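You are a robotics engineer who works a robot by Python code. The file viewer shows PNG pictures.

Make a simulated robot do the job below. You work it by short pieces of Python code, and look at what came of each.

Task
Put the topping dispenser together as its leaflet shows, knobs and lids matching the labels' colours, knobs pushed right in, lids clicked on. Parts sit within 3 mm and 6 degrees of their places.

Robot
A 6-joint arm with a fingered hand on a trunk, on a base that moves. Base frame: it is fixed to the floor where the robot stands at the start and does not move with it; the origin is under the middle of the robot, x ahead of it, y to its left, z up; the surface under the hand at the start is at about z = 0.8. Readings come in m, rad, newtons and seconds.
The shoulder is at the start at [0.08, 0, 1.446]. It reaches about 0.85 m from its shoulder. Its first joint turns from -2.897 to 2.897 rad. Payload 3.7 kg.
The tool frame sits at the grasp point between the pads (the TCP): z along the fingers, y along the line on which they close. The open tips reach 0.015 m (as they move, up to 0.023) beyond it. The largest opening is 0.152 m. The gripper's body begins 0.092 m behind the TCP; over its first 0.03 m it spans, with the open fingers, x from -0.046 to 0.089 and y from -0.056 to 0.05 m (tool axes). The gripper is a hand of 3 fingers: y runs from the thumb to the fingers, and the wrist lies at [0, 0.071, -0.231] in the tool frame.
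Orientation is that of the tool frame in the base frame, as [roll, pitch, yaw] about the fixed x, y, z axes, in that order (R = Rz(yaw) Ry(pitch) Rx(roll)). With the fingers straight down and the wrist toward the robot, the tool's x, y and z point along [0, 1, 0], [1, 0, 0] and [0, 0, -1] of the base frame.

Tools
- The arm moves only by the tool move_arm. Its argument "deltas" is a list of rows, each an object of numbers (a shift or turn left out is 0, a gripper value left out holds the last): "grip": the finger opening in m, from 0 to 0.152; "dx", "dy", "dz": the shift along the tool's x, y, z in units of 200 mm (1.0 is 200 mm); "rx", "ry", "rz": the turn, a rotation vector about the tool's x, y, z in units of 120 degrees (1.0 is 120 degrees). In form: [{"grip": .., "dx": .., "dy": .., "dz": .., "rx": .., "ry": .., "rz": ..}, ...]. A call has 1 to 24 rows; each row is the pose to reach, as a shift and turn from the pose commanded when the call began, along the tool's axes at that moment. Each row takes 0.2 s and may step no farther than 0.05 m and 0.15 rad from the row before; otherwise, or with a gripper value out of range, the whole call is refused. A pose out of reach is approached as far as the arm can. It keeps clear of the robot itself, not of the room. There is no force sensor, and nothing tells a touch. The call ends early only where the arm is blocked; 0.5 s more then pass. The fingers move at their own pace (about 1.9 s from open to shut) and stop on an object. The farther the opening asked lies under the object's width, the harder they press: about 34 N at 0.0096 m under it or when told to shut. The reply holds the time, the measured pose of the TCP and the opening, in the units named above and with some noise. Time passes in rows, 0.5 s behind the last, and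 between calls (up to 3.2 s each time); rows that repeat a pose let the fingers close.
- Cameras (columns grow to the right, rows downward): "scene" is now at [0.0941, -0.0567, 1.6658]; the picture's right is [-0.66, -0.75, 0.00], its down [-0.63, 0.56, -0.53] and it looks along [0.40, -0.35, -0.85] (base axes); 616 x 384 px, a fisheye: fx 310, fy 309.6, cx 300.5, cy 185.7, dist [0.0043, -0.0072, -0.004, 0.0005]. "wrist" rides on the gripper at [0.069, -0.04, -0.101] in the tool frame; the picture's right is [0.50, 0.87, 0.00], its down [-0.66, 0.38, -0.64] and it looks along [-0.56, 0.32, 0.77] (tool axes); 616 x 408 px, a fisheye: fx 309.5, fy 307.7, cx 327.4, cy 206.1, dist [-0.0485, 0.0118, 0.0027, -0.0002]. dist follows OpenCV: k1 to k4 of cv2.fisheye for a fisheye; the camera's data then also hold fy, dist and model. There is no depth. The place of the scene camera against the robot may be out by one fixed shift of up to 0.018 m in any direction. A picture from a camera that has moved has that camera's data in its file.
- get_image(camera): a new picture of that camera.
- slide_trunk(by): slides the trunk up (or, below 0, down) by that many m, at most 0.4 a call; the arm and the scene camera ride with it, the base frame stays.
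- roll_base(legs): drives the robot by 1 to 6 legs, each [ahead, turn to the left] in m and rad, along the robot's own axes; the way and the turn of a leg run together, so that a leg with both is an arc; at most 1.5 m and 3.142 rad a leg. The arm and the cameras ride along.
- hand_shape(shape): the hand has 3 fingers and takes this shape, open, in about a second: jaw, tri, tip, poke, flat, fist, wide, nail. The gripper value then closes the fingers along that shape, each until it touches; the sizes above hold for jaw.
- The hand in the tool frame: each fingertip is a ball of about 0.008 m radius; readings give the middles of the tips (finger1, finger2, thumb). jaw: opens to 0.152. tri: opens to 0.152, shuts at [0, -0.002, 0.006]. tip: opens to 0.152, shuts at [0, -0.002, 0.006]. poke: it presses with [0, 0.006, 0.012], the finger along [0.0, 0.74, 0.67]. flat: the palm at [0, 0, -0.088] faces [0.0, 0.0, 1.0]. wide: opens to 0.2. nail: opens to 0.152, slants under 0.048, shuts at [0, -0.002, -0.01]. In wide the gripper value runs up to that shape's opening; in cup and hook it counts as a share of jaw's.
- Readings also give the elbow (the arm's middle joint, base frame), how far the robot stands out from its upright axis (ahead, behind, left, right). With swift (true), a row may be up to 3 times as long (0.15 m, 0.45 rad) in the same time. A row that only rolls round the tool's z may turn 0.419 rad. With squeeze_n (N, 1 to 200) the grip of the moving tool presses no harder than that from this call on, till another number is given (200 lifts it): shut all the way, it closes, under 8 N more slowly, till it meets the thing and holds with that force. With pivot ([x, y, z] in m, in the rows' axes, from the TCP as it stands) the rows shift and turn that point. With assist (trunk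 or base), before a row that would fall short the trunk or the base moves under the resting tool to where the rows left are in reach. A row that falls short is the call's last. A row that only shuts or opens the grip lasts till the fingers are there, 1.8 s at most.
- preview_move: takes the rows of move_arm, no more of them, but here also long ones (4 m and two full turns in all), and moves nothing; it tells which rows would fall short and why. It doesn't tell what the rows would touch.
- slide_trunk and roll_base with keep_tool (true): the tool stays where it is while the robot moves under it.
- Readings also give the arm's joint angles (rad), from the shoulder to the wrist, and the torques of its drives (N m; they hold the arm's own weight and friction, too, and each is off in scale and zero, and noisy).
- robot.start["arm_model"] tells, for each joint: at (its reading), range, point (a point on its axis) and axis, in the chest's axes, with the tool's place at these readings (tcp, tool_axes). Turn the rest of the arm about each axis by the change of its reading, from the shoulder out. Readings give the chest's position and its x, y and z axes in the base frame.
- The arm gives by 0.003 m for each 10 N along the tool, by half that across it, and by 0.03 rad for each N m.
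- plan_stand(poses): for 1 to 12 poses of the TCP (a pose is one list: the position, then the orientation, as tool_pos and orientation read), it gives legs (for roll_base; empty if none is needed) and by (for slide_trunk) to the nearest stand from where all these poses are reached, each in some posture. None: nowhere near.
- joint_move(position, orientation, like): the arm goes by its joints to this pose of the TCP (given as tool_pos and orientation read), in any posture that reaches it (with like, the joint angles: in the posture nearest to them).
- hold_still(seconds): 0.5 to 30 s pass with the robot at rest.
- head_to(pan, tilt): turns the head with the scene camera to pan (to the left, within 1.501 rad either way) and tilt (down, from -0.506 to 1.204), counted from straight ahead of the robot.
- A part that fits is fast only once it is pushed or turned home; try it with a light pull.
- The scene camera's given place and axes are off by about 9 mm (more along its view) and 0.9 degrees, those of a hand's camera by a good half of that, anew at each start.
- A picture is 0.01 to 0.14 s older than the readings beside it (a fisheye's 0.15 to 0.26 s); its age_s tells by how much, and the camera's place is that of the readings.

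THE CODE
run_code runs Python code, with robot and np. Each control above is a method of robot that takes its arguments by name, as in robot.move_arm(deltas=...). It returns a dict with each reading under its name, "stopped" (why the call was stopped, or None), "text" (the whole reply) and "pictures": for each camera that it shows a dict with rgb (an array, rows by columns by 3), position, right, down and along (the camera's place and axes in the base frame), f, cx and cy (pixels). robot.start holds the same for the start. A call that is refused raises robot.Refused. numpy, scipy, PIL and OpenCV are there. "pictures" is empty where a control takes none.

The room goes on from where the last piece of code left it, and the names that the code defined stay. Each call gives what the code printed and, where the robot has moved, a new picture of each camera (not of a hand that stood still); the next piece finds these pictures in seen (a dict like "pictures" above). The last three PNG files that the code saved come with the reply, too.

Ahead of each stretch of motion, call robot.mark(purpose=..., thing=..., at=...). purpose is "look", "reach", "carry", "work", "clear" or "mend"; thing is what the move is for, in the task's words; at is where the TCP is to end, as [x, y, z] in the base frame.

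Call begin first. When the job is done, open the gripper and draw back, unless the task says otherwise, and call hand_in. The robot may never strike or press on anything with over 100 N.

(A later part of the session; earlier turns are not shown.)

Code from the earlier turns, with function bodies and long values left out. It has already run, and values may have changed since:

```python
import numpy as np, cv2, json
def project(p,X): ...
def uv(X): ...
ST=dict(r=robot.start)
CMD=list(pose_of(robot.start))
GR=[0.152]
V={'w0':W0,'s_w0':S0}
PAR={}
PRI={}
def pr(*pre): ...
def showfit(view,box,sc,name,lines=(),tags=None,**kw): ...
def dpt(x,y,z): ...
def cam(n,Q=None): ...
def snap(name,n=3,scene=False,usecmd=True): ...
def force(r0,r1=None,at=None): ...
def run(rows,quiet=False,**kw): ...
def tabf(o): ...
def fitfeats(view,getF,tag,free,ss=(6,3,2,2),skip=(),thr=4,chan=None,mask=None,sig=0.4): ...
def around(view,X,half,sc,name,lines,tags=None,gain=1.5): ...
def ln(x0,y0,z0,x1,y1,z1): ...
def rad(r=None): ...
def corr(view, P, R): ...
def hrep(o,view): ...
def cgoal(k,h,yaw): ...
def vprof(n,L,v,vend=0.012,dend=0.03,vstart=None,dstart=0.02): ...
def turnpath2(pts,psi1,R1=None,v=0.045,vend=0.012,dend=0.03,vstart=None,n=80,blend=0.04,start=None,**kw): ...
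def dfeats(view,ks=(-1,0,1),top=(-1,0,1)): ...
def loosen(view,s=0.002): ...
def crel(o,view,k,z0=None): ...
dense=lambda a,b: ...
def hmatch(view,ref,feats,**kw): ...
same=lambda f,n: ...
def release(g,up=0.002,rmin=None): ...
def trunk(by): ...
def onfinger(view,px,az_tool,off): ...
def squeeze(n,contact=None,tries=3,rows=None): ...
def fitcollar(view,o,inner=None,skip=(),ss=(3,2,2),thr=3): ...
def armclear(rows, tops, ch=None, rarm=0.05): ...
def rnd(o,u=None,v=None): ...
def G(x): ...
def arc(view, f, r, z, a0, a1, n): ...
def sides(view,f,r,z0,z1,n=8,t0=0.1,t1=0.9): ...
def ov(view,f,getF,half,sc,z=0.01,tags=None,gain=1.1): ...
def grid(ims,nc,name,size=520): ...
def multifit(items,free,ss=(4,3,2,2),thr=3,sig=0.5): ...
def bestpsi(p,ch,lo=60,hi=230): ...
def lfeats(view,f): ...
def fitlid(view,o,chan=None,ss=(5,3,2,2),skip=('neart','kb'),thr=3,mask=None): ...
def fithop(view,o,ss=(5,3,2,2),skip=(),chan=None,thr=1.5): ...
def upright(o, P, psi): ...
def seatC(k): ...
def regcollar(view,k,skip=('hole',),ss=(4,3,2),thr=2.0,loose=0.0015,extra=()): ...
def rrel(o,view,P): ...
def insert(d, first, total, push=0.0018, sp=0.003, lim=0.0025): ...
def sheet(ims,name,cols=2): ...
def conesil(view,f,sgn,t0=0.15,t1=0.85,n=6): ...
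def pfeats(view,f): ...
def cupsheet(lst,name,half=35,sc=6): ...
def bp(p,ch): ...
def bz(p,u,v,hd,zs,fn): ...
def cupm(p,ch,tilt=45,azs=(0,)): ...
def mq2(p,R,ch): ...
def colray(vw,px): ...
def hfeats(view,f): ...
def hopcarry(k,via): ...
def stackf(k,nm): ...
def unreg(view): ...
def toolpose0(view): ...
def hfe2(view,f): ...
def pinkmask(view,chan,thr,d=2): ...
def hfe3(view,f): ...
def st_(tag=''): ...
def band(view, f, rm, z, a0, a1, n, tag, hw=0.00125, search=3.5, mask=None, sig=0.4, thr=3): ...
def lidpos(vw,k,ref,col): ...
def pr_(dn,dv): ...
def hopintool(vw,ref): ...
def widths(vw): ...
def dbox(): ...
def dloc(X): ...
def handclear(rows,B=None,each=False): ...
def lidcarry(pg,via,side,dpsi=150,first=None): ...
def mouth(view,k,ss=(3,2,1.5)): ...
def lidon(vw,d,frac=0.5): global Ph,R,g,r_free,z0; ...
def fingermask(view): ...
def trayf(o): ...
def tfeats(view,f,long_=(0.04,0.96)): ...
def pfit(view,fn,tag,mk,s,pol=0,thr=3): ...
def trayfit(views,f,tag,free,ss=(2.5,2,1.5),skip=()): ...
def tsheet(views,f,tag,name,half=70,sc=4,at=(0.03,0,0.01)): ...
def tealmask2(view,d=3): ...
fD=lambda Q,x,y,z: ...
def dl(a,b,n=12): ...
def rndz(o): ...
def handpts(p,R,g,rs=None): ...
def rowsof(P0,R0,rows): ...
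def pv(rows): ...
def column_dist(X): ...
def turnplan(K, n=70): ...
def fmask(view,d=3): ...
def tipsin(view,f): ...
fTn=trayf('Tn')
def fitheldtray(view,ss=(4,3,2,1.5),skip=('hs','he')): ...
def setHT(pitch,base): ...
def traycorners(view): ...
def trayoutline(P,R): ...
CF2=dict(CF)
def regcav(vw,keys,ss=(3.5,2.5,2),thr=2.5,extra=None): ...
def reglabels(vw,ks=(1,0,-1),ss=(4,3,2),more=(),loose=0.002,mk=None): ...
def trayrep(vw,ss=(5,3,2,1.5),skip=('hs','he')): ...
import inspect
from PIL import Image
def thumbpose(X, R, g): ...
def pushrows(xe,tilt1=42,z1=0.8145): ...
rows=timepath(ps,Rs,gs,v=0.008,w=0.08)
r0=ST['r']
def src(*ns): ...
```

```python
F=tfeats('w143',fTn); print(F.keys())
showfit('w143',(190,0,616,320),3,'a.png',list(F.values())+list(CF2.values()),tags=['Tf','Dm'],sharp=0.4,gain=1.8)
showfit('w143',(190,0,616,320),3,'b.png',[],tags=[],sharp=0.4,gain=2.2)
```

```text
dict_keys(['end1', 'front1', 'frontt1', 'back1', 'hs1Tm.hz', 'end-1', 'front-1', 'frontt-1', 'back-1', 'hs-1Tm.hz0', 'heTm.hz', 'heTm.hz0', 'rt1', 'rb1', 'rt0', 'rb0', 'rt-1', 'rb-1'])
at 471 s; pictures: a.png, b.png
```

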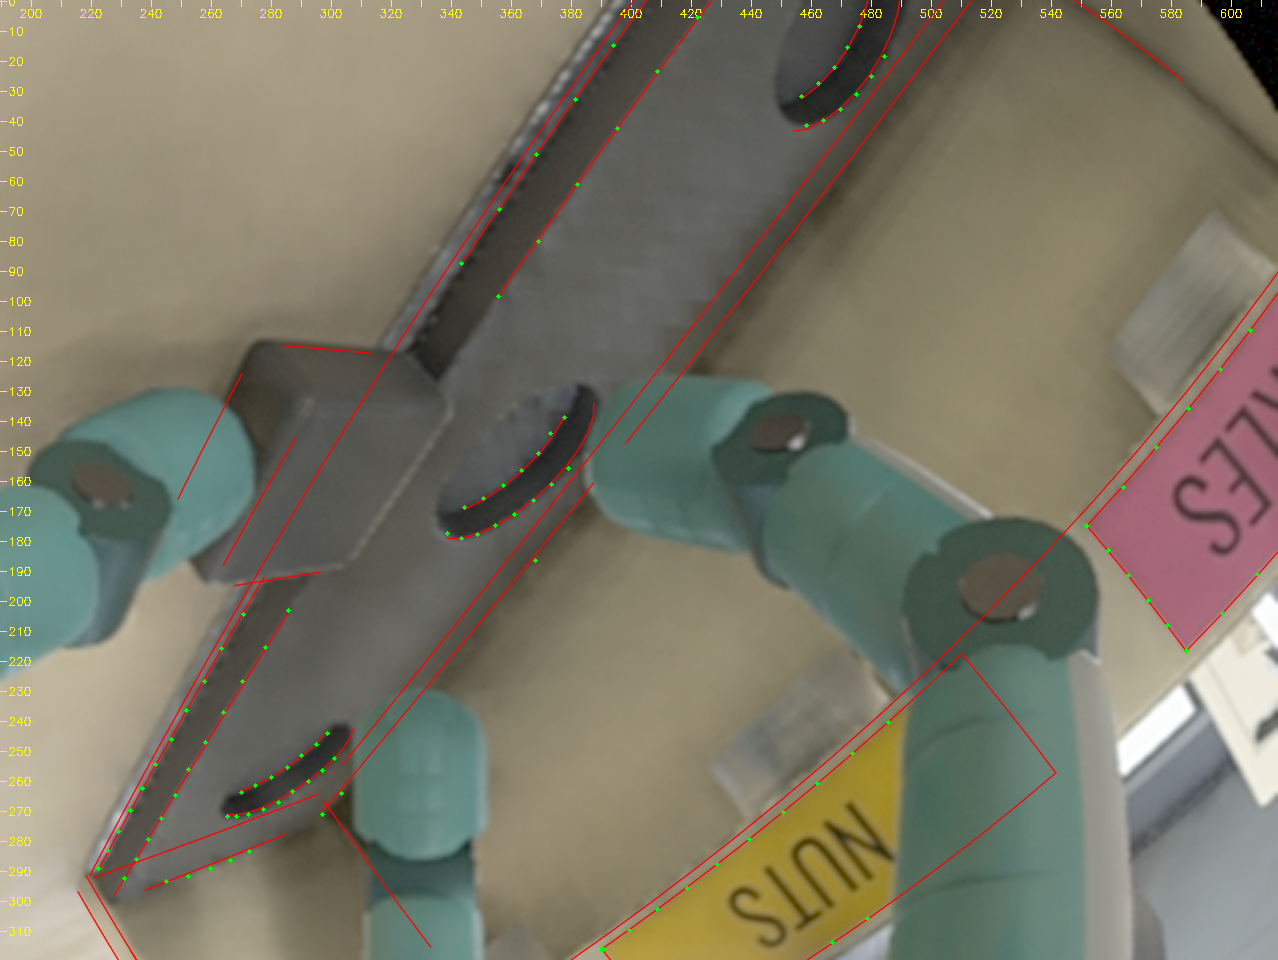

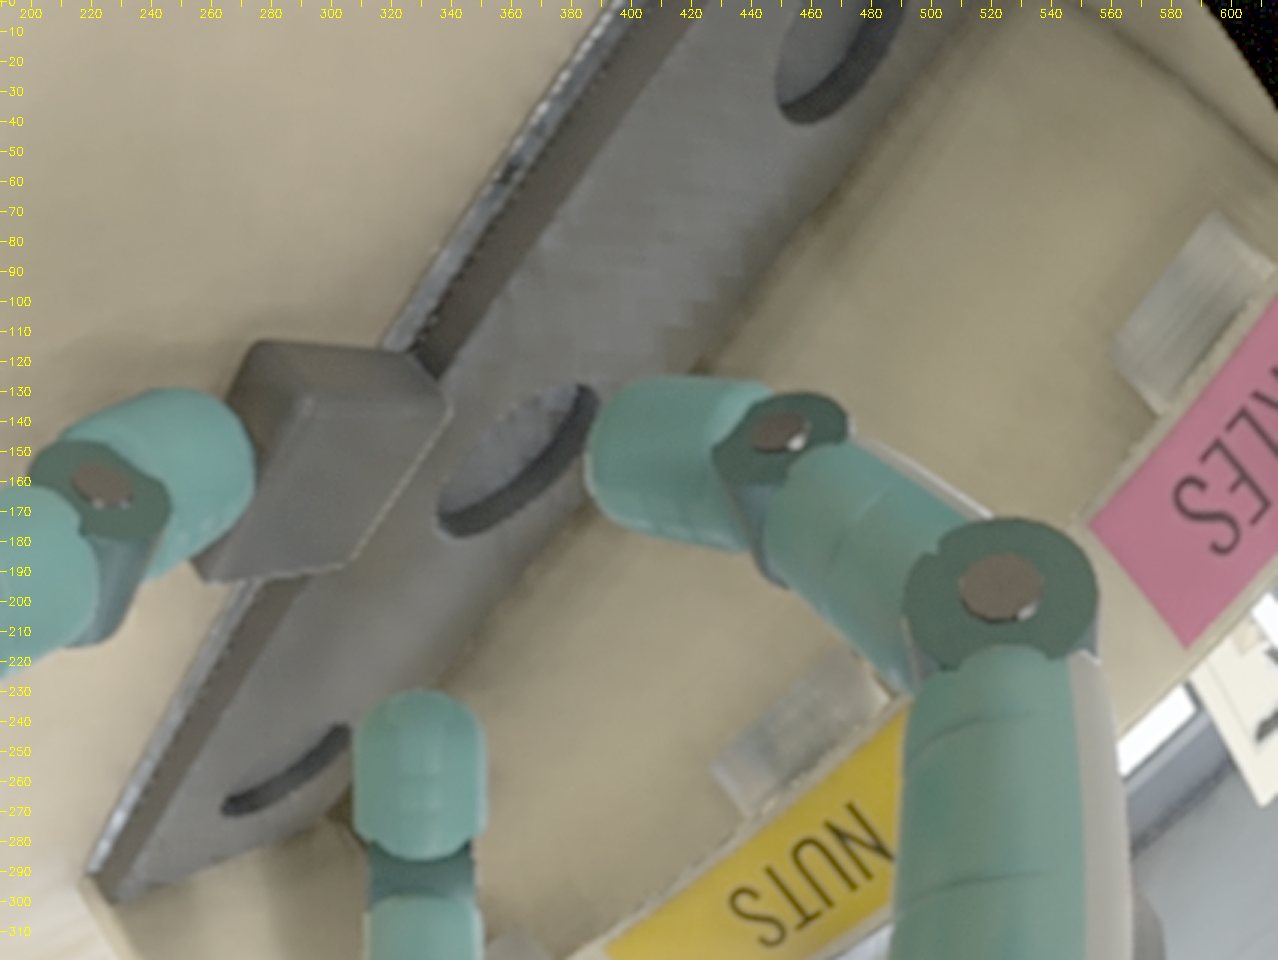

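```python
dx=dpt(1,0,0)-dpt(0,0,0)
rows=[(CMD[0]+dx*d,CMD[1],GR[0]) for d in (0.002,0.0048,0.0066,0.0072)]
print(handclear(rows))
robot.mark(purpose='work',thing='tray',at=rows[-1][0].tolist())
r1=ST['r']; run(rows); force(r0); force(r1)
snap('w144'); reglabels('w144',loose=0.0015)
PAR['Tn.u'],PAR['Tn.v']=uv(dpt(0.0,-0.003,0.8))[:2]
trayrep('w144')
F=tfeats('w144',fTn)
showfit('w144',(190,0,616,320),3,'a.png',list(F.values())+list(CF2.values()),tags=['Tf','Dm'],sharp=0.4,gain=1.8)
showfit('w144',(190,0,616,320),3,'b.png',[],tags=[],sharp=0.4,gain=2.2)
```

```text
((18.2, 22, 2), 3)
t 472.0 uvz [ 0.6246 -0.3813  0.8414] psi 0.3 zdir [ 0.667 -0.001 -0.745] w 0.0526 stopped None
   meas-cmd mm [-0.4  0.  -0.6] deg [-0.17  0.14  0.1 ] q [1.45, 0.168, 0.0, 1.213, 0.026, -1.363, -1.031] tq [0.43, 8.97, -0.5, 4.77, 0.25, 0.17, -0.11] chest z 1.4747
   tips [[0.0309, 0.0171, 0.0071], [-0.0289, 0.0172, 0.0057], [-0.0004, -0.0353, 0.0063]]
force by the hand (u,v,z) N [ 2.2 -0.1  1.2]
force by the hand (u,v,z) N [-0.7 -0.2  2. ]
rms 0.62 n 51
w144.t0=1.5(0.2)  w144.t1=-3.7(0.1)  w144.t2=0.8(0.1)
rms 1.44 n 89
  off w144 Tf [0.9 1.1 0.9 1.  0.9 0.8]
  off w144 Tf [-0.8 -0.9 -1.5 -1. ]
  off w144 Tf [ 1.3  0.5 -0.2 -0.7 -1.  -1.1]
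tray centre [ 2.4 -3.7] yaw 0.06
tips in its frame mm [[40.5, -34.6, 46.8], [40.8, 25.2, 48.2], [79.8, -2.9, 12.6]]
at 472 s; pictures: scene, wrist, a.png, b.png
```

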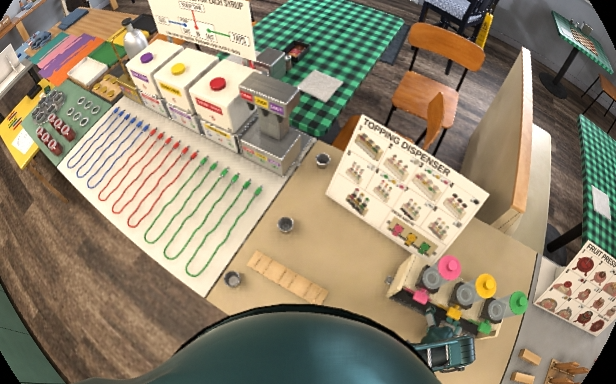

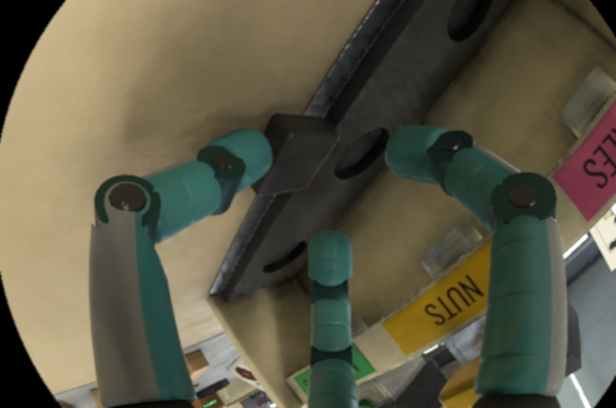

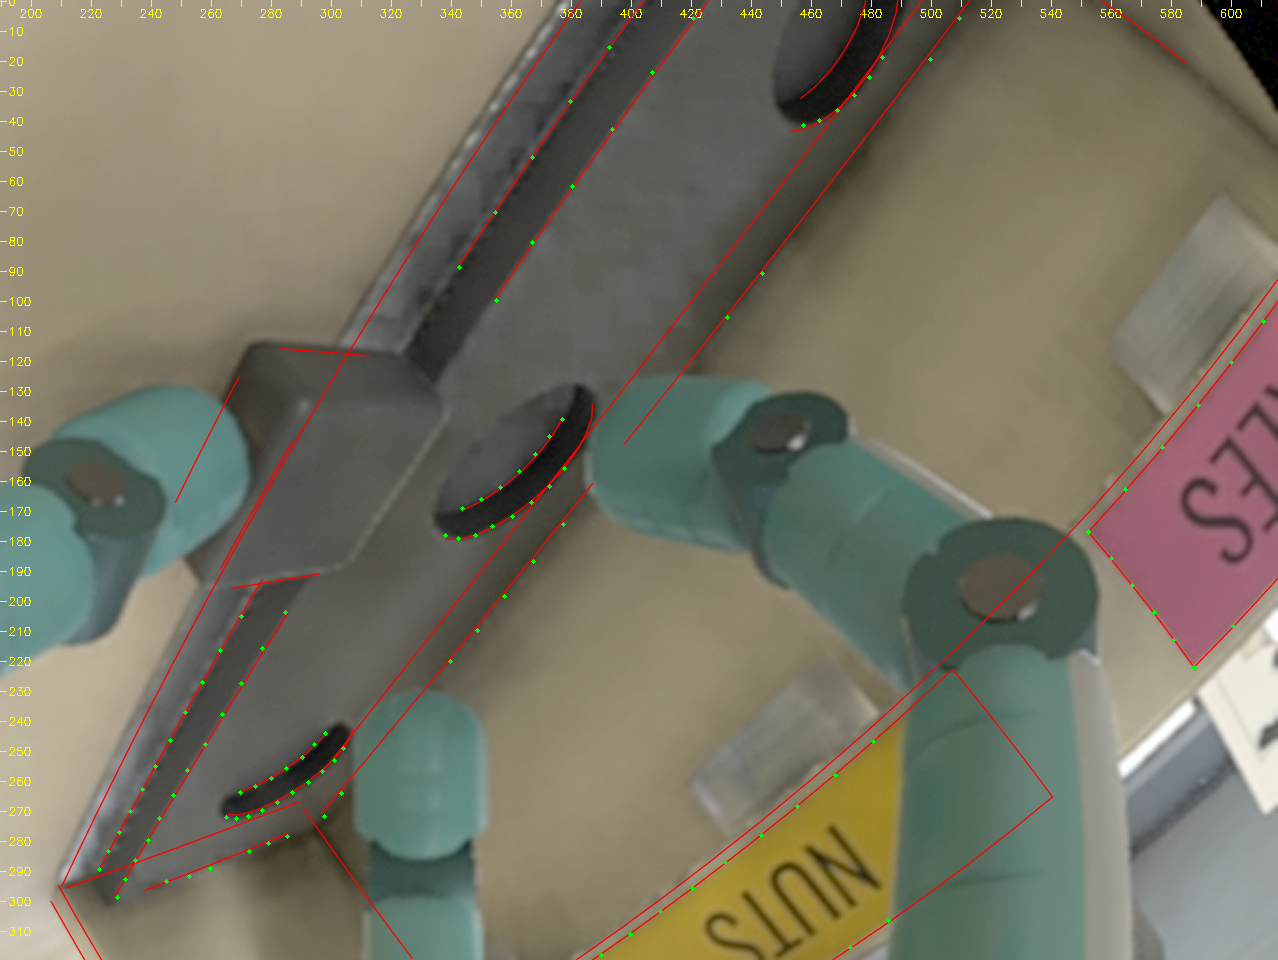

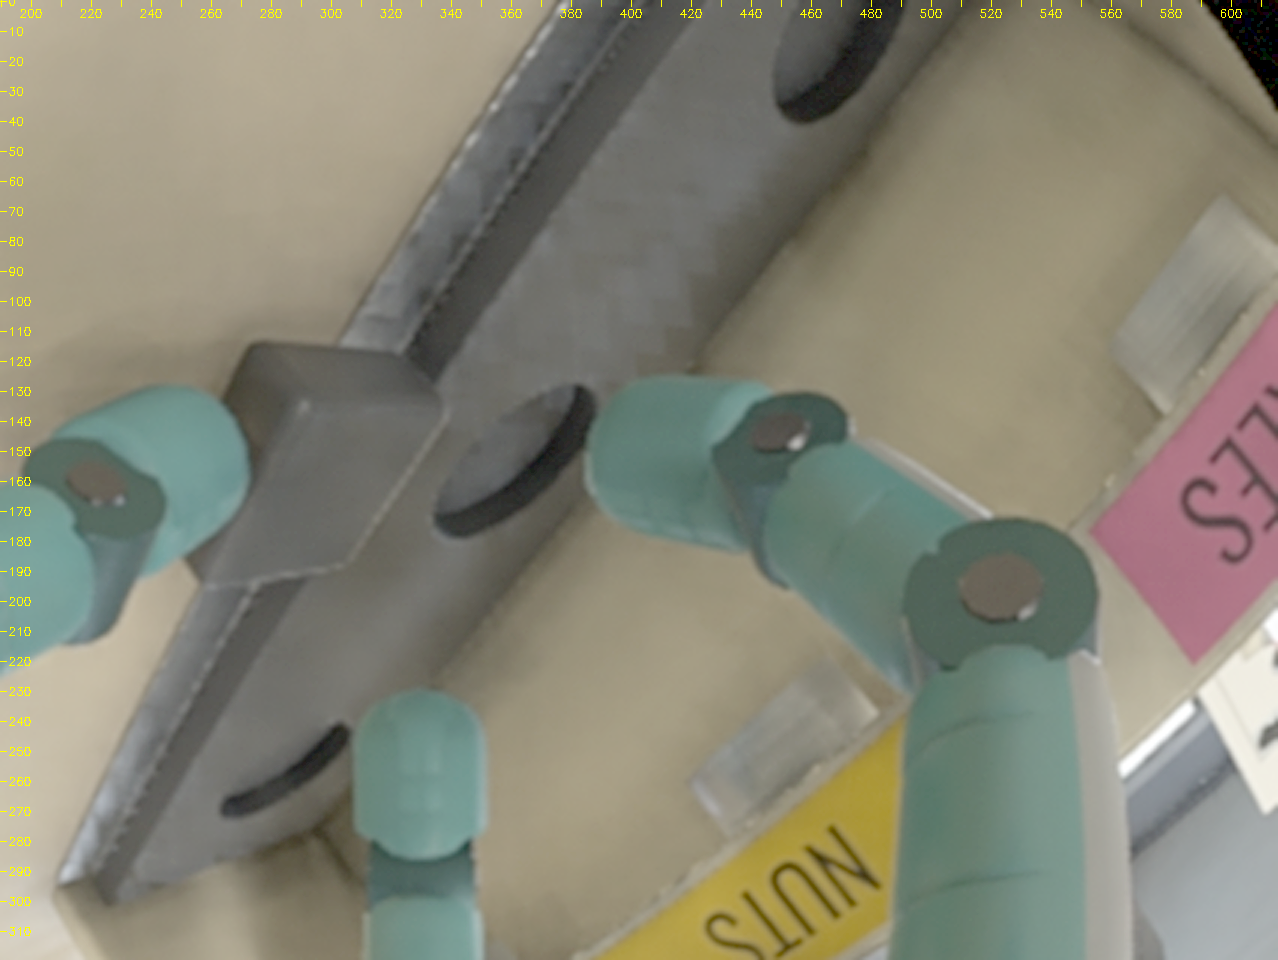

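```python
from scipy.ndimage import map_coordinates
def planeimg(vw,xs,ys,z):
    XX,YY=np.meshgrid(xs,ys,indexing='ij'); O=dpt(0,0,z); ex=dpt(1,0,z)-O; ey=dpt(0,1,z)-O
    Pw=O+XX.reshape(-1,1)*ex+YY.reshape(-1,1)*ey; px=project(cam(vw),Pw); a=V[vw]['rgb'].astype(float)
    return np.stack([map_coordinates(a[...,c],[px[:,1],px[:,0]],order=3,mode='constant') for c in range(3)],-1).reshape(len(xs),len(ys),3)
import matplotlib; matplotlib.use('Agg'); import matplotlib.pyplot as plt
fig,ax=plt.subplots(2,2,figsize=(14,9))
for i,vw in enumerate(('w143','w144')):
    xs=np.arange(-0.062,-0.02,0.0001)
    for j,ys in enumerate((np.arange(0.03,0.06,0.001),np.arange(-0.1,-0.06,0.001))):
        im=planeimg(vw,xs,ys,0.8057).mean(1); ax[i,j].plot(xs*1000,im); ax[i,j].set_title(vw+str(ys[0])); ax[i,j].grid(); ax[i,j].set_xticks(np.arange(-62,-20,2))
plt.tight_layout(); plt.savefig('a.png')
for vw in ('w143','w144'): print(uv(cam(vw)['position']) if isinstance(cam(vw),dict) else cam(vw))
```

```text
Traceback (most recent call last):
  File "code274", line 6, in <module>
    import matplotlib; matplotlib.use('Agg'); import matplotlib.pyplot as plt
    ^^^^^^^^^^^^^^^^^
ModuleNotFoundError: No module named 'matplotlib'
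at 472 s; pictures: none, as the robot has not moved
```

```python
def plot(xs,curves,W=900,H=260,step=2,title=''):
    im=np.full((H,W,3),255,np.uint8); lo=min(c.min() for c in curves); hi=max(c.max() for c in curves)
    fx=lambda x:((x-xs[0])/(xs[-1]-xs[0])*(W-1))
    for x in np.arange(np.ceil(xs[0]/step)*step,xs[-1],step):
        cv2.line(im,(int(fx(x)),0),(int(fx(x)),H),(220,220,220),1); cv2.putText(im,'%d'%x,(int(fx(x))-10,H-4),0,0.4,(0,0,0),1)
    for c,col in zip(curves,[(255,0,0),(0,0,255),(0,150,0),(0,0,0),(200,120,0),(150,0,150)]):
        cv2.polylines(im,[np.c_[fx(xs),(H-20)-(c-lo)/(hi-lo+1e-9)*(H-40)].astype(np.int32)],False,col,1,cv2.LINE_AA)
    cv2.putText(im,title,(5,14),0,0.5,(0,0,0),1); return im
xs=np.arange(-0.062,-0.02,0.0001); ims=[]
for ys in (np.arange(0.03,0.06,0.001),np.arange(-0.1,-0.06,0.001)):
    ims.append(plot(xs*1000,[planeimg(vw,xs,ys,0.8057).mean((1,2)) for vw in ('w143','w144')],title='floor level, y from %.2f; red before, blue after'%ys[0]))
xs=np.arange(0.02,0.07,0.0001)
for ys in (np.arange(0.03,0.07,0.001),np.arange(-0.08,-0.03,0.001)):
    ims.append(plot(xs*1000,[(lambda a:a[:,0]-a[:,2])(planeimg(vw,xs,ys,0.8145).mean(1)) for vw in ('w143','w144')]+[planeimg(vw,xs,ys,0.8145).mean((1,2)) for vw in ('w143','w144')],title='tray top level, y from %.2f'%ys[0]))
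Image.fromarray(np.vstack(ims)).save('a.png')
for vw in ('w143','w144'): c=cam(vw); print({k:np.round(c[k],4) for k in c if k!='rgb'} if isinstance(c,dict) else c); pr(vw+'.')
```

```text
Traceback (most recent call last):
  File "code275", line 16, in <module>
    for vw in ('w143','w144'): c=cam(vw); print({k:np.round(c[k],4) for k in c if k!='rgb'} if isinstance(c,dict) else c); pr(vw+'.')
                                                   ~~~~~~~~^^^^^^^^
numpy._core._exceptions._UFuncNoLoopError: ufunc 'multiply' did not contain a loop with signature matching types (dtype('<U7'), dtype('float64')) -> None
at 472 s; pictures: a.png
```

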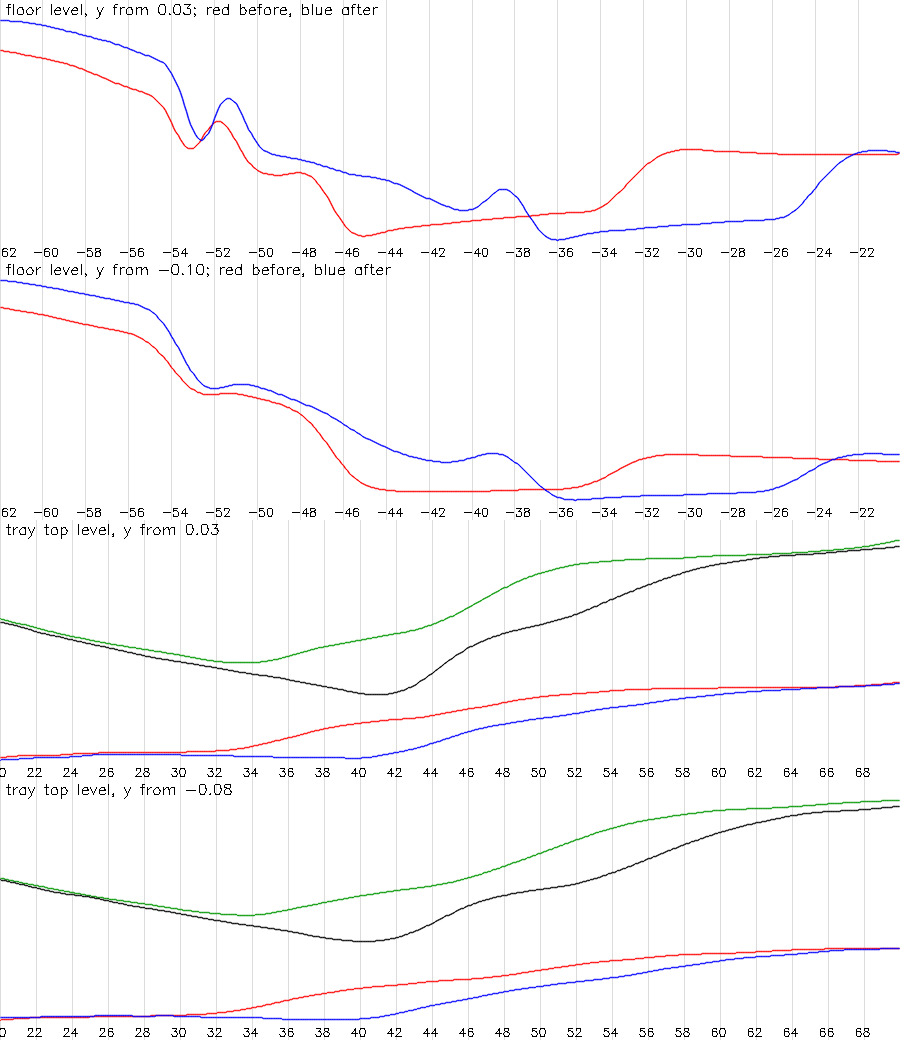

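```python
for vw in ('w143','w144'): print(dloc(np.array(cam(vw)['position']))*1000); pr(vw+'.')
for n in ('back','edge','corner','rcorner','rfloor','rin','rout','fas','lwall','lin','rin2'):
    X=CF2[n](PAR); print(n,np.round(dloc(X[0])*1000,1),np.round(dloc(X[-1])*1000,1))
ims=[]
for vw in ('w143','w144'):
    ims.append(showfit(vw,(265,245,335,315),9,None,[],tags=[],sharp=0.5,gain=3))
    ims.append(showfit(vw,(195,265,265,335),9,None,[],tags=[],sharp=0.5,gain=1.6))
sheet(ims,'a.png',2)
print([k for k in V if k.startswith('w1')][-25:])
```

```text
[-160.08244583   65.38525249  887.70291487]
w143.t0=-0.9(0.2)  w143.r0=-2.0(0.7)  w143.t1=-2.4(0.1)  w143.r1=0.3(1.4)  w143.t2=0.8(0.1)  w143.r2=0.5(1.4)
[-150.61037174   65.96886849  887.71547953]
w144.t0=1.5(0.2)  w144.r0=-1.7(0.7)  w144.t1=-3.7(0.1)  w144.r1=0.6(1.4)  w144.t2=0.8(0.1)  w144.r2=0.7(1.2)
back [  41.  -140.   806.4] [ 41.  150.  806.4]
edge [ -50.  -155.   806.4] [-50.  150.  806.4]
corner [ 41.  157.6 805. ] [ 41.  157.6 860. ]
rcorner [  41.  -157.6  809. ] [  41.  -157.6  870. ]
rfloor [ -48.  -157.6  806.4] [  41.  -157.6  806.4]
rin [ -49.7 -157.6  805. ] [ -49.7 -157.6  900. ]
rout [ -49.7 -167.9  805. ] [ -49.7 -167.9  900. ]
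fas [ -33.6 -150.   895. ] [-33.6 150.  895. ]
lwall [-45.  157.6 806.4] [ 41.  157.6 806.4]
lin [-49.7 157.6 808. ] [-49.7 157.6 900. ]
rin2 [ -49.7 -157.6  830. ] [ -49.7 -157.6  895. ]
Traceback (most recent call last):
  File "code276", line 8, in <module>
    sheet(ims,'a.png',2)
    ~~~~~^^^^^^^^^^^^^^^
  File "code174", line 3, in sheet
    w=max(i.size[0] for i in ims); h=max(i.size[1] for i in ims); rows_=(len(ims)+cols-1)//cols
  File "code174", line 3, in <genexpr>
    w=max(i.size[0] for i in ims); h=max(i.size[1] for i in ims); rows_=(len(ims)+cols-1)//cols
          ~~~~~~^^^
TypeError: 'int' object is not subscriptable
at 472 s; pictures: none, as the robot has not moved
```

```python
def sh(ims,name,cols): sheet([Image.fromarray(i) if isinstance(i,np.ndarray) else i for i in ims],name,cols)
sh(ims,'a.png',2)
print([k for k in V if k.startswith('w1')][-25:])
```

```text
['w120', 'w121', 'w122', 'w123', 'w124', 'w125', 'w126', 'w127', 'w128', 'w129', 'w130', 'w131', 'w132', 'w133', 'w134', 'w135', 'w136', 'w137', 'w138', 'w139', 'w140', 'w141', 'w142', 'w143', 'w144']
at 472 s; pictures: a.png
```

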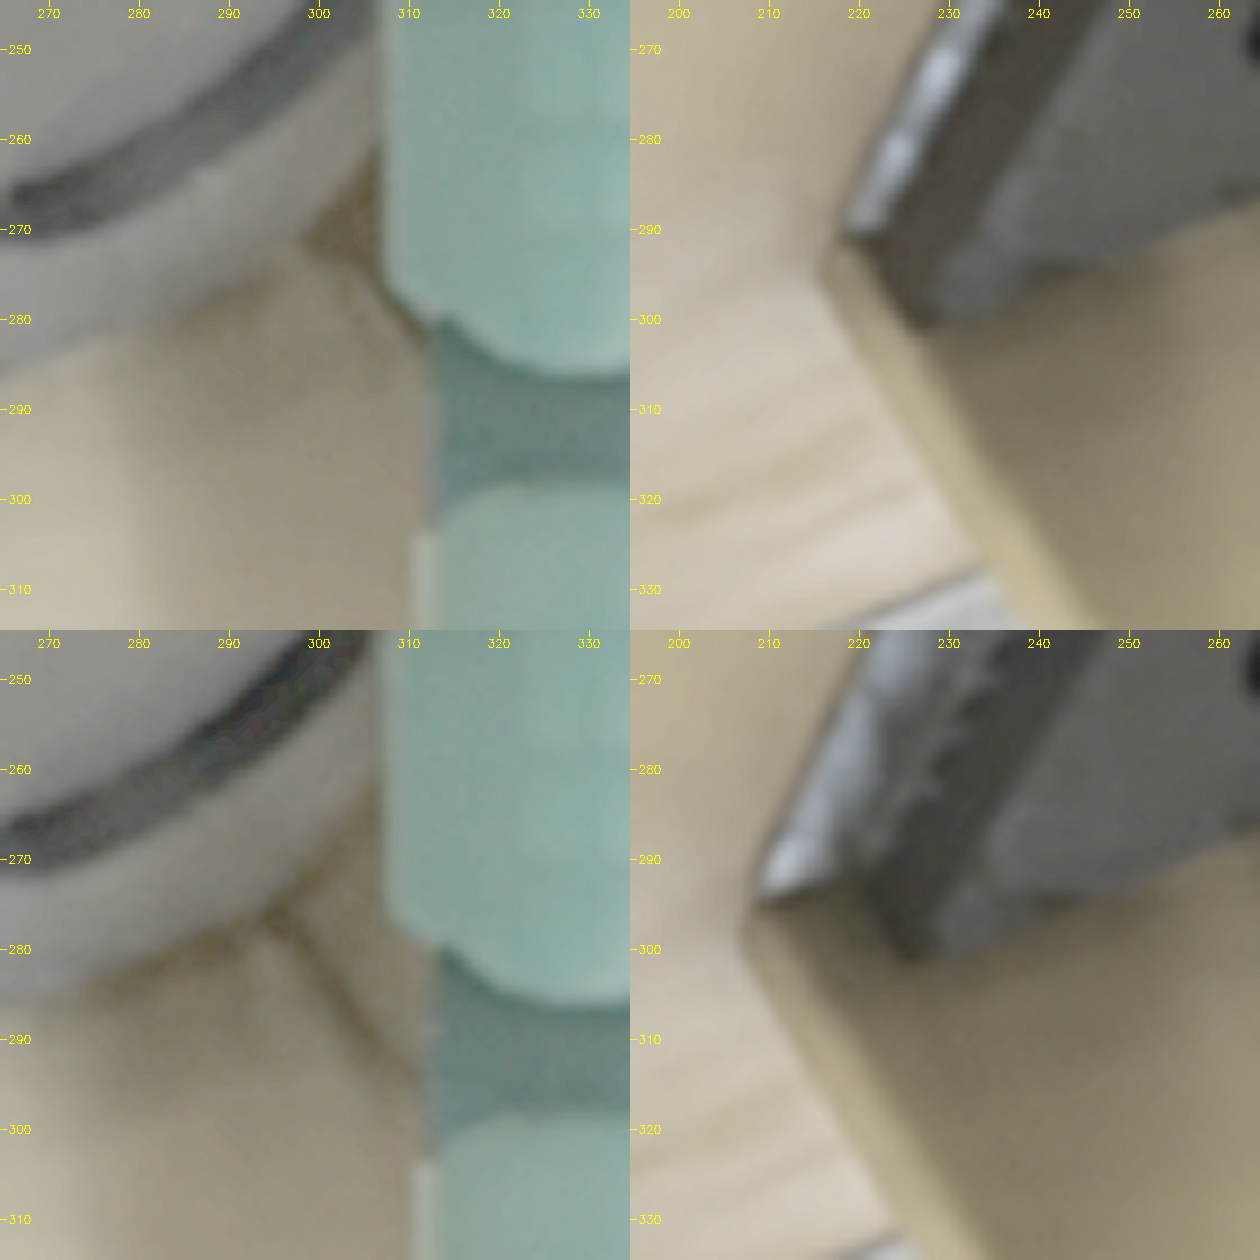

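```python
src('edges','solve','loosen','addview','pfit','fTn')
print({k:PRI.get(k) for k in PRI if k.startswith('w144') or k.startswith('Tm') or k.startswith('Tn') or k.startswith('H') or k.startswith('he')})
print([k for k in PAR if not k[0] in 'ws'])
showfit('w144',(0,0,616,408),2,'a.png',list(CF2.values()),tags=['Dm'],sharp=0.4,gain=1.5)
```

```text
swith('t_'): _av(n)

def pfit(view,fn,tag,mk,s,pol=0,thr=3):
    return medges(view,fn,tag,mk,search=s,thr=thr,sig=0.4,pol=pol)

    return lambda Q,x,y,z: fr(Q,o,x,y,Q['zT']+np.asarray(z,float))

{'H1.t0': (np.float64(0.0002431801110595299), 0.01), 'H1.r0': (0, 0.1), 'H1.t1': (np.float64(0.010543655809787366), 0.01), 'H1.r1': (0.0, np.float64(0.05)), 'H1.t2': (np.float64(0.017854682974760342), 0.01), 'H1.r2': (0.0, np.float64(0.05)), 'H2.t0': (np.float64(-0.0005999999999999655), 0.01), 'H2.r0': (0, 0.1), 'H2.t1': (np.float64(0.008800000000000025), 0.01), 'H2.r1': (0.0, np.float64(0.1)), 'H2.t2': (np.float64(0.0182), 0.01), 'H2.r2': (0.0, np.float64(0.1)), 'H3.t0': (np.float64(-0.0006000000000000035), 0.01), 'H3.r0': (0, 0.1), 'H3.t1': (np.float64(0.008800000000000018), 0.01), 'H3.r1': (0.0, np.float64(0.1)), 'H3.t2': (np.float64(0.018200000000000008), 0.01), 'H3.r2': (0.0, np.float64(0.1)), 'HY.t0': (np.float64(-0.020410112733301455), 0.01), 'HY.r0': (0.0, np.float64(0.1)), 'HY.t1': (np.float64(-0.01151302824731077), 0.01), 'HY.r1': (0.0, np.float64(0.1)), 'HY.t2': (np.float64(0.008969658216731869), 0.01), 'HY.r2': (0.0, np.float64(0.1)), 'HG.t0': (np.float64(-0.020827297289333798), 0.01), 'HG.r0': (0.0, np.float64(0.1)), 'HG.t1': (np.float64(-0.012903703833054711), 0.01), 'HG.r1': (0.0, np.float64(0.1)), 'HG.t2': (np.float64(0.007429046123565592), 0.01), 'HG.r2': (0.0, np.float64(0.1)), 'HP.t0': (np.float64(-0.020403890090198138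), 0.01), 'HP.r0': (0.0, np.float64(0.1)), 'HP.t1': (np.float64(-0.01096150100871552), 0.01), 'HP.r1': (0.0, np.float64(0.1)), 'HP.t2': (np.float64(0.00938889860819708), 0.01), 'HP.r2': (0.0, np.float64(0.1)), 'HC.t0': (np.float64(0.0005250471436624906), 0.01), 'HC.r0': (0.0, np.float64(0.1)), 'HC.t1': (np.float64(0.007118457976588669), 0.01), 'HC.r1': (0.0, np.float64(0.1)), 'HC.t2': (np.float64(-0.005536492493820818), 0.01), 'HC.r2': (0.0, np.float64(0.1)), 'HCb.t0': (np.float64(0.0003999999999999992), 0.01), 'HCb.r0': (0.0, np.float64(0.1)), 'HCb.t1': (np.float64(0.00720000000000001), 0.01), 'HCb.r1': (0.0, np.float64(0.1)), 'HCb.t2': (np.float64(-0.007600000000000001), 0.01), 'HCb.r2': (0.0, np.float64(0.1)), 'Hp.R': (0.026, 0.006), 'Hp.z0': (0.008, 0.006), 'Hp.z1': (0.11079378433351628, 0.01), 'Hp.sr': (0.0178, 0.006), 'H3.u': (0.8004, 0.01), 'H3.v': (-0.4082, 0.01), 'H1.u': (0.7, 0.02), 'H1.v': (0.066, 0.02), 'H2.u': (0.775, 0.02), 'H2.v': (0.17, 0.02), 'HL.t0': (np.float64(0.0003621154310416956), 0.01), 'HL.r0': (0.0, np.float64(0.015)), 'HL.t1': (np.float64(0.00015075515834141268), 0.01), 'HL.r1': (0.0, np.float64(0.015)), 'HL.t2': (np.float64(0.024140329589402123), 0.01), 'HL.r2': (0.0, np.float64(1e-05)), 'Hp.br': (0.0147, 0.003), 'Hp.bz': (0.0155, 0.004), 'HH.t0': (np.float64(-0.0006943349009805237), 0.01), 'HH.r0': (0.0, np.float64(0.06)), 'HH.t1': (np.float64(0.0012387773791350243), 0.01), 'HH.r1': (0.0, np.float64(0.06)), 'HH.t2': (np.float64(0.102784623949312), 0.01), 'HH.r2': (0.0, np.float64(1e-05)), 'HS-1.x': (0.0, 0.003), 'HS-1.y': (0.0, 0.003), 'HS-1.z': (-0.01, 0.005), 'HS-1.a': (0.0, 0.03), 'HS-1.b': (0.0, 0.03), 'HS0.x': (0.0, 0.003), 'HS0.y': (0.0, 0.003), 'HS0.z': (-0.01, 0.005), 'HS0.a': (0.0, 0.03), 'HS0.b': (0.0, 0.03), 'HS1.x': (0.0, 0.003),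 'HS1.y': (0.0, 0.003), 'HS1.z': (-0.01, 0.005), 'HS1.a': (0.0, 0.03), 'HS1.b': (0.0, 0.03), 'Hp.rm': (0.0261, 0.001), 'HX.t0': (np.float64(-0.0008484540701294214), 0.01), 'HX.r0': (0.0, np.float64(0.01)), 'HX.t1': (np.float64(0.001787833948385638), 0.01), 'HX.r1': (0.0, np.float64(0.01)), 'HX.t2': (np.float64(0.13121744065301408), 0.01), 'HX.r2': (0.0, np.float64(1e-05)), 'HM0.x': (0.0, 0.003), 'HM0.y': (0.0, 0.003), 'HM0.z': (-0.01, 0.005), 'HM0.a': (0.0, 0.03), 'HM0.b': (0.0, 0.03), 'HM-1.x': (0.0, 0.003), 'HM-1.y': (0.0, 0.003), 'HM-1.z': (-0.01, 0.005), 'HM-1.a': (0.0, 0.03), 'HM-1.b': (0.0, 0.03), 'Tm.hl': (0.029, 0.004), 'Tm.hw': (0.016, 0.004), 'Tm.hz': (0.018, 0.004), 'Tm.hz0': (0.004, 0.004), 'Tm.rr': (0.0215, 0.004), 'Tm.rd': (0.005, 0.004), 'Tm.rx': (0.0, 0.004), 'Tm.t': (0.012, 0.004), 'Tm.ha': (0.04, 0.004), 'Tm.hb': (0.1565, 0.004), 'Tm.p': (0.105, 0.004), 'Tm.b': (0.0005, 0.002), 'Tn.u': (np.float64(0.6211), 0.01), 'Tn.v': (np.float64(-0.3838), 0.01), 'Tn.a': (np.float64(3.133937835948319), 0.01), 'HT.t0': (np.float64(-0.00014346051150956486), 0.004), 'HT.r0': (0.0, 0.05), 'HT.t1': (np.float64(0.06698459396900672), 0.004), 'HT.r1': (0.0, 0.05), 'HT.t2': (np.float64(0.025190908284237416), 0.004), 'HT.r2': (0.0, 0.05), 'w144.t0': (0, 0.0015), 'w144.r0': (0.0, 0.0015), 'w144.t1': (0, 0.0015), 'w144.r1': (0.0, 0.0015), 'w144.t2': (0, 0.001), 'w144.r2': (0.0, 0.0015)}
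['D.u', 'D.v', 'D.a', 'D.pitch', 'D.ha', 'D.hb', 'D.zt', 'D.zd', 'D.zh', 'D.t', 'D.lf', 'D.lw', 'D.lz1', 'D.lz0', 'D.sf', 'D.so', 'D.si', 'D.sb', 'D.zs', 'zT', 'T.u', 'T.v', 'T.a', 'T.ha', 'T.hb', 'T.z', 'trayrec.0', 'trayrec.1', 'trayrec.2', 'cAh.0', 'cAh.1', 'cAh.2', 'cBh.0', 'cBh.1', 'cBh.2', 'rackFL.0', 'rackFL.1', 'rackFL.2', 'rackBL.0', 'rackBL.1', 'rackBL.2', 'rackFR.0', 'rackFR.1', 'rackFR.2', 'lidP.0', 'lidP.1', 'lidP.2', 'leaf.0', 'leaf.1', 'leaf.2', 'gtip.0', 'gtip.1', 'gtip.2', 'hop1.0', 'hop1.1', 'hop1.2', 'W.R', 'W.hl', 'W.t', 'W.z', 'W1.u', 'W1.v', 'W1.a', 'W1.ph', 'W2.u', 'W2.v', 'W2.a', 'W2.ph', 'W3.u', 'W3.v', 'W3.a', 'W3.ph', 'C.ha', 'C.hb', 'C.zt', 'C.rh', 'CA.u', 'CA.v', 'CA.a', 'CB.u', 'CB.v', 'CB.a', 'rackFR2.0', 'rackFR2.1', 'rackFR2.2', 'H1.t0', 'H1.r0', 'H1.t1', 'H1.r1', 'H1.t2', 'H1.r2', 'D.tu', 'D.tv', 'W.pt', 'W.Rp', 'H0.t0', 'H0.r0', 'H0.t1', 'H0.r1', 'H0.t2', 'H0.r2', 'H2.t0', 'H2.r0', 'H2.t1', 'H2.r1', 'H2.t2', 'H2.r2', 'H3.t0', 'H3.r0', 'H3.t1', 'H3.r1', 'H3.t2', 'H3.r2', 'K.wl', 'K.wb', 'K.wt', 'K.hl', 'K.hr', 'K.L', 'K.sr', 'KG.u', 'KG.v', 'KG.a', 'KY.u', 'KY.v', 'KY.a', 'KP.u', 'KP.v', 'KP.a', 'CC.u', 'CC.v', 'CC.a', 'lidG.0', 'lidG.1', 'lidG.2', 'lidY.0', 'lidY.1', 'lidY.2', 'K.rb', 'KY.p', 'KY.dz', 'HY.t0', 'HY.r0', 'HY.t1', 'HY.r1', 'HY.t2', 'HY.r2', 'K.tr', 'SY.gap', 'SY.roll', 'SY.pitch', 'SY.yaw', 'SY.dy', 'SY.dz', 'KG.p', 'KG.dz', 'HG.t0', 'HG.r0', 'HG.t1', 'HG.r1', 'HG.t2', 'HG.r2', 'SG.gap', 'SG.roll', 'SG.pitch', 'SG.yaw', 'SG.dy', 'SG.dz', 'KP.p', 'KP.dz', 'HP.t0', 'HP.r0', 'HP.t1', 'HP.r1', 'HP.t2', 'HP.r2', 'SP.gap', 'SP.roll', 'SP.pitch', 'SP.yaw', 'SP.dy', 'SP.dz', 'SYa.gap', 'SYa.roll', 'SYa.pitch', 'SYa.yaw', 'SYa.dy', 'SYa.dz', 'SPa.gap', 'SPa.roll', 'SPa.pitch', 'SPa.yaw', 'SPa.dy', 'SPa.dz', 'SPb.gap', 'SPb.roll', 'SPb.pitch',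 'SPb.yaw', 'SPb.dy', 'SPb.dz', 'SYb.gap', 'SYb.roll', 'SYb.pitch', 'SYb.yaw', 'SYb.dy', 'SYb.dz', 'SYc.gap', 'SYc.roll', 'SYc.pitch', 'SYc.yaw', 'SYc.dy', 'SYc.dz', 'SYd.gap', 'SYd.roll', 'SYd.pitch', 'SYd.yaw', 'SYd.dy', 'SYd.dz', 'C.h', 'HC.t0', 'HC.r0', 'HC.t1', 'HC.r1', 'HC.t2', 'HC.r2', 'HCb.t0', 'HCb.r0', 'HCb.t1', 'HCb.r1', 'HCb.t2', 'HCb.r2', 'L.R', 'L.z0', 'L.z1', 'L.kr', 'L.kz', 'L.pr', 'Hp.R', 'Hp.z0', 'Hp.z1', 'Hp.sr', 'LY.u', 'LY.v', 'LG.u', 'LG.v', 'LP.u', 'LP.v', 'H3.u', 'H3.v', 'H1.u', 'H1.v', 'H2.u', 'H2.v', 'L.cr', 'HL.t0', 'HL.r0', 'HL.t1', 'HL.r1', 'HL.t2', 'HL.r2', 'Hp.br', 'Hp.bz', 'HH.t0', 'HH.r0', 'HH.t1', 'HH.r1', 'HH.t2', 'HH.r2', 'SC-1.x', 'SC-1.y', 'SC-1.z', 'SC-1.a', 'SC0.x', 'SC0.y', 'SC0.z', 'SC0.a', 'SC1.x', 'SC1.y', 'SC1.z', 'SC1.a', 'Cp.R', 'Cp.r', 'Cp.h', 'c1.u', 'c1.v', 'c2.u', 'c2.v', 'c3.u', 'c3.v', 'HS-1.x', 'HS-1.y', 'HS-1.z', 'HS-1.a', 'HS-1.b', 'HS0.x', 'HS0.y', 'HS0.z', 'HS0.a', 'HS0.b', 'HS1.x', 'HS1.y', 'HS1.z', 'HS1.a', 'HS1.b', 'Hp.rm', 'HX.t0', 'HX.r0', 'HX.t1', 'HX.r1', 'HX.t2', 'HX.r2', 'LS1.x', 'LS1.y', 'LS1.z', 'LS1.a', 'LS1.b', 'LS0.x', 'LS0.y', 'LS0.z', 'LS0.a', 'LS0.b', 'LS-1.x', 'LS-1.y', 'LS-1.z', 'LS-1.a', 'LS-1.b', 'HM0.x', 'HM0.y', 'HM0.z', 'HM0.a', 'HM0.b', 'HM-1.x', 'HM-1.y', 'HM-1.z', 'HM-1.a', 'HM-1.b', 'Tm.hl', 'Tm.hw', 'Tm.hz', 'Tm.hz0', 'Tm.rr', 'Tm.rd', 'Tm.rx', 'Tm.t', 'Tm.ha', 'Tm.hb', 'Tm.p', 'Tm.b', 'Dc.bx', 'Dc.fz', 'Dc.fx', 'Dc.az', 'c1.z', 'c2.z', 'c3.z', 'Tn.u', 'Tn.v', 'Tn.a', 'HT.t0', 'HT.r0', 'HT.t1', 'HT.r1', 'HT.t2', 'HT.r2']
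at 472 s; pictures: a.png
```

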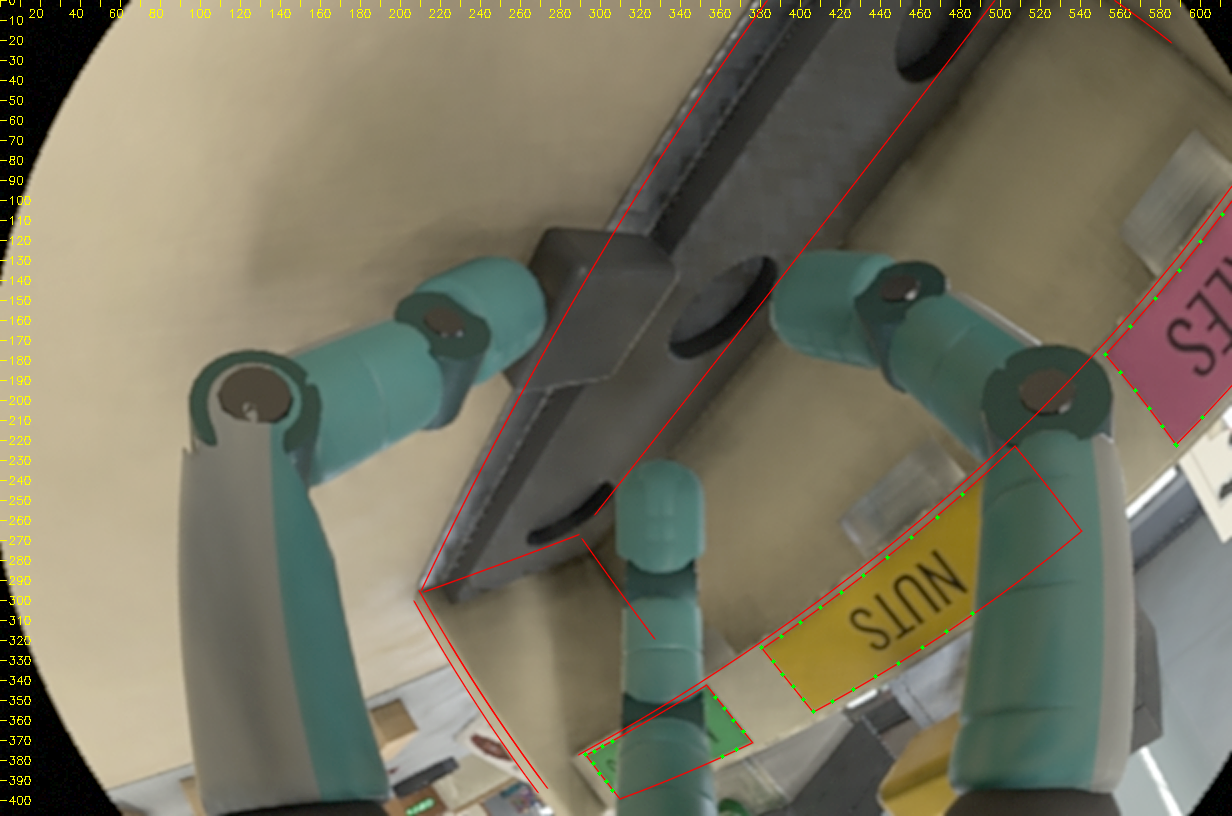

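```python
def sample(vw,Pw):
    px=project(cam(vw),Pw.reshape(-1,3)); a=V[vw]['rgb'].astype(float)
    return np.stack([map_coordinates(a[...,c],[px[:,1],px[:,0]],order=3,mode='constant') for c in range(3)],-1).reshape(Pw.shape)
def dgrid(xs,ys,zs):
    O=dpt(0,0,0); ex=dpt(1,0,0)-O; ey=dpt(0,1,0)-O; ez=dpt(0,0,1)-O
    X,Y,Z=np.meshgrid(np.atleast_1d(xs),np.atleast_1d(ys),np.atleast_1d(zs),indexing='ij'); return O+X[...,None]*ex+Y[...,None]*ey+Z[...,None]*ez
ims=[]
ys=np.arange(0.145,0.172,0.0001)
ims.append(plot(ys*1000,[sample(vw,dgrid(0.0415,ys,np.arange(z,z+0.02,0.001))).mean((0,2,3)) for vw in('w143','w144') for z in(0.835,0.86)],title='left back corner: y on x=41.5'))
xs=np.arange(0.03,0.055,0.0001)
ims.append(plot(xs*1000,[sample('w144',dgrid(xs,-0.1576,np.arange(z,z+0.008,0.001))).mean((1,2,3)) for z in(0.818,0.826)],title='right back corner: x on y=-157.6'))
xs=np.arange(-0.064,-0.04,0.0001)
ims.append(plot(xs*1000,[sample(vw,dgrid(xs,-0.1576,np.arange(z,z+0.02,0.001))).mean((1,2,3)) for vw in('w143','w144') for z in(0.818,0.86)],title='right front edge: x on y=-157.6'))
Image.fromarray(np.vstack(ims)).save('a.png')
# top-down rectified picture at the tray's top
def ortho(vw,x0,x1,y0,y1,z,res=0.00025,gain=2.0,marks=()):
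    xs=np.arange(x1,x0,-res); ys=np.arange(y1,y0,-res); im=np.clip(sample(vw,dgrid(xs,ys,z))[:,:,0]*gain,0,255).astype(np.uint8).copy()
    f=lambda x,y:(int(round((y1-y)/res*16)),int(round((x1-x)/res*16)))
    for (x,y,r) in marks: cv2.circle(im,f(x,y),int(r/res*16),(255,0,0),1,cv2.LINE_AA,4)
    for y in np.arange(np.ceil(y0*100)/100,y1,0.01): cv2.line(im,(f(0,y)[0]//16,0),(f(0,y)[0]//16,8),(255,255,0),1); cv2.putText(im,'%d'%round(y*1000),(f(0,y)[0]//16-10,20),0,0.35,(255,255,0),1)
    for x in np.arange(np.ceil(x0*100)/100,x1,0.01): cv2.line(im,(0,f(x,0)[1]//16),(8,f(x,0)[1]//16),(255,255,0),1); cv2.putText(im,'%d'%round(x*1000),(10,f(x,0)[1]//16+4),0,0.35,(255,255,0),1)
    return im
mk=[(0,k*0.105,0.0206) for k in(1,0,-1)]
Image.fromarray(np.vstack([ortho('w144',-0.08,0.05,-0.17,0.17,z,marks=mk) for z in(0.8145,0.8155)])).save('b.png')
```

```text
at 472 s; pictures: a.png, b.png
```

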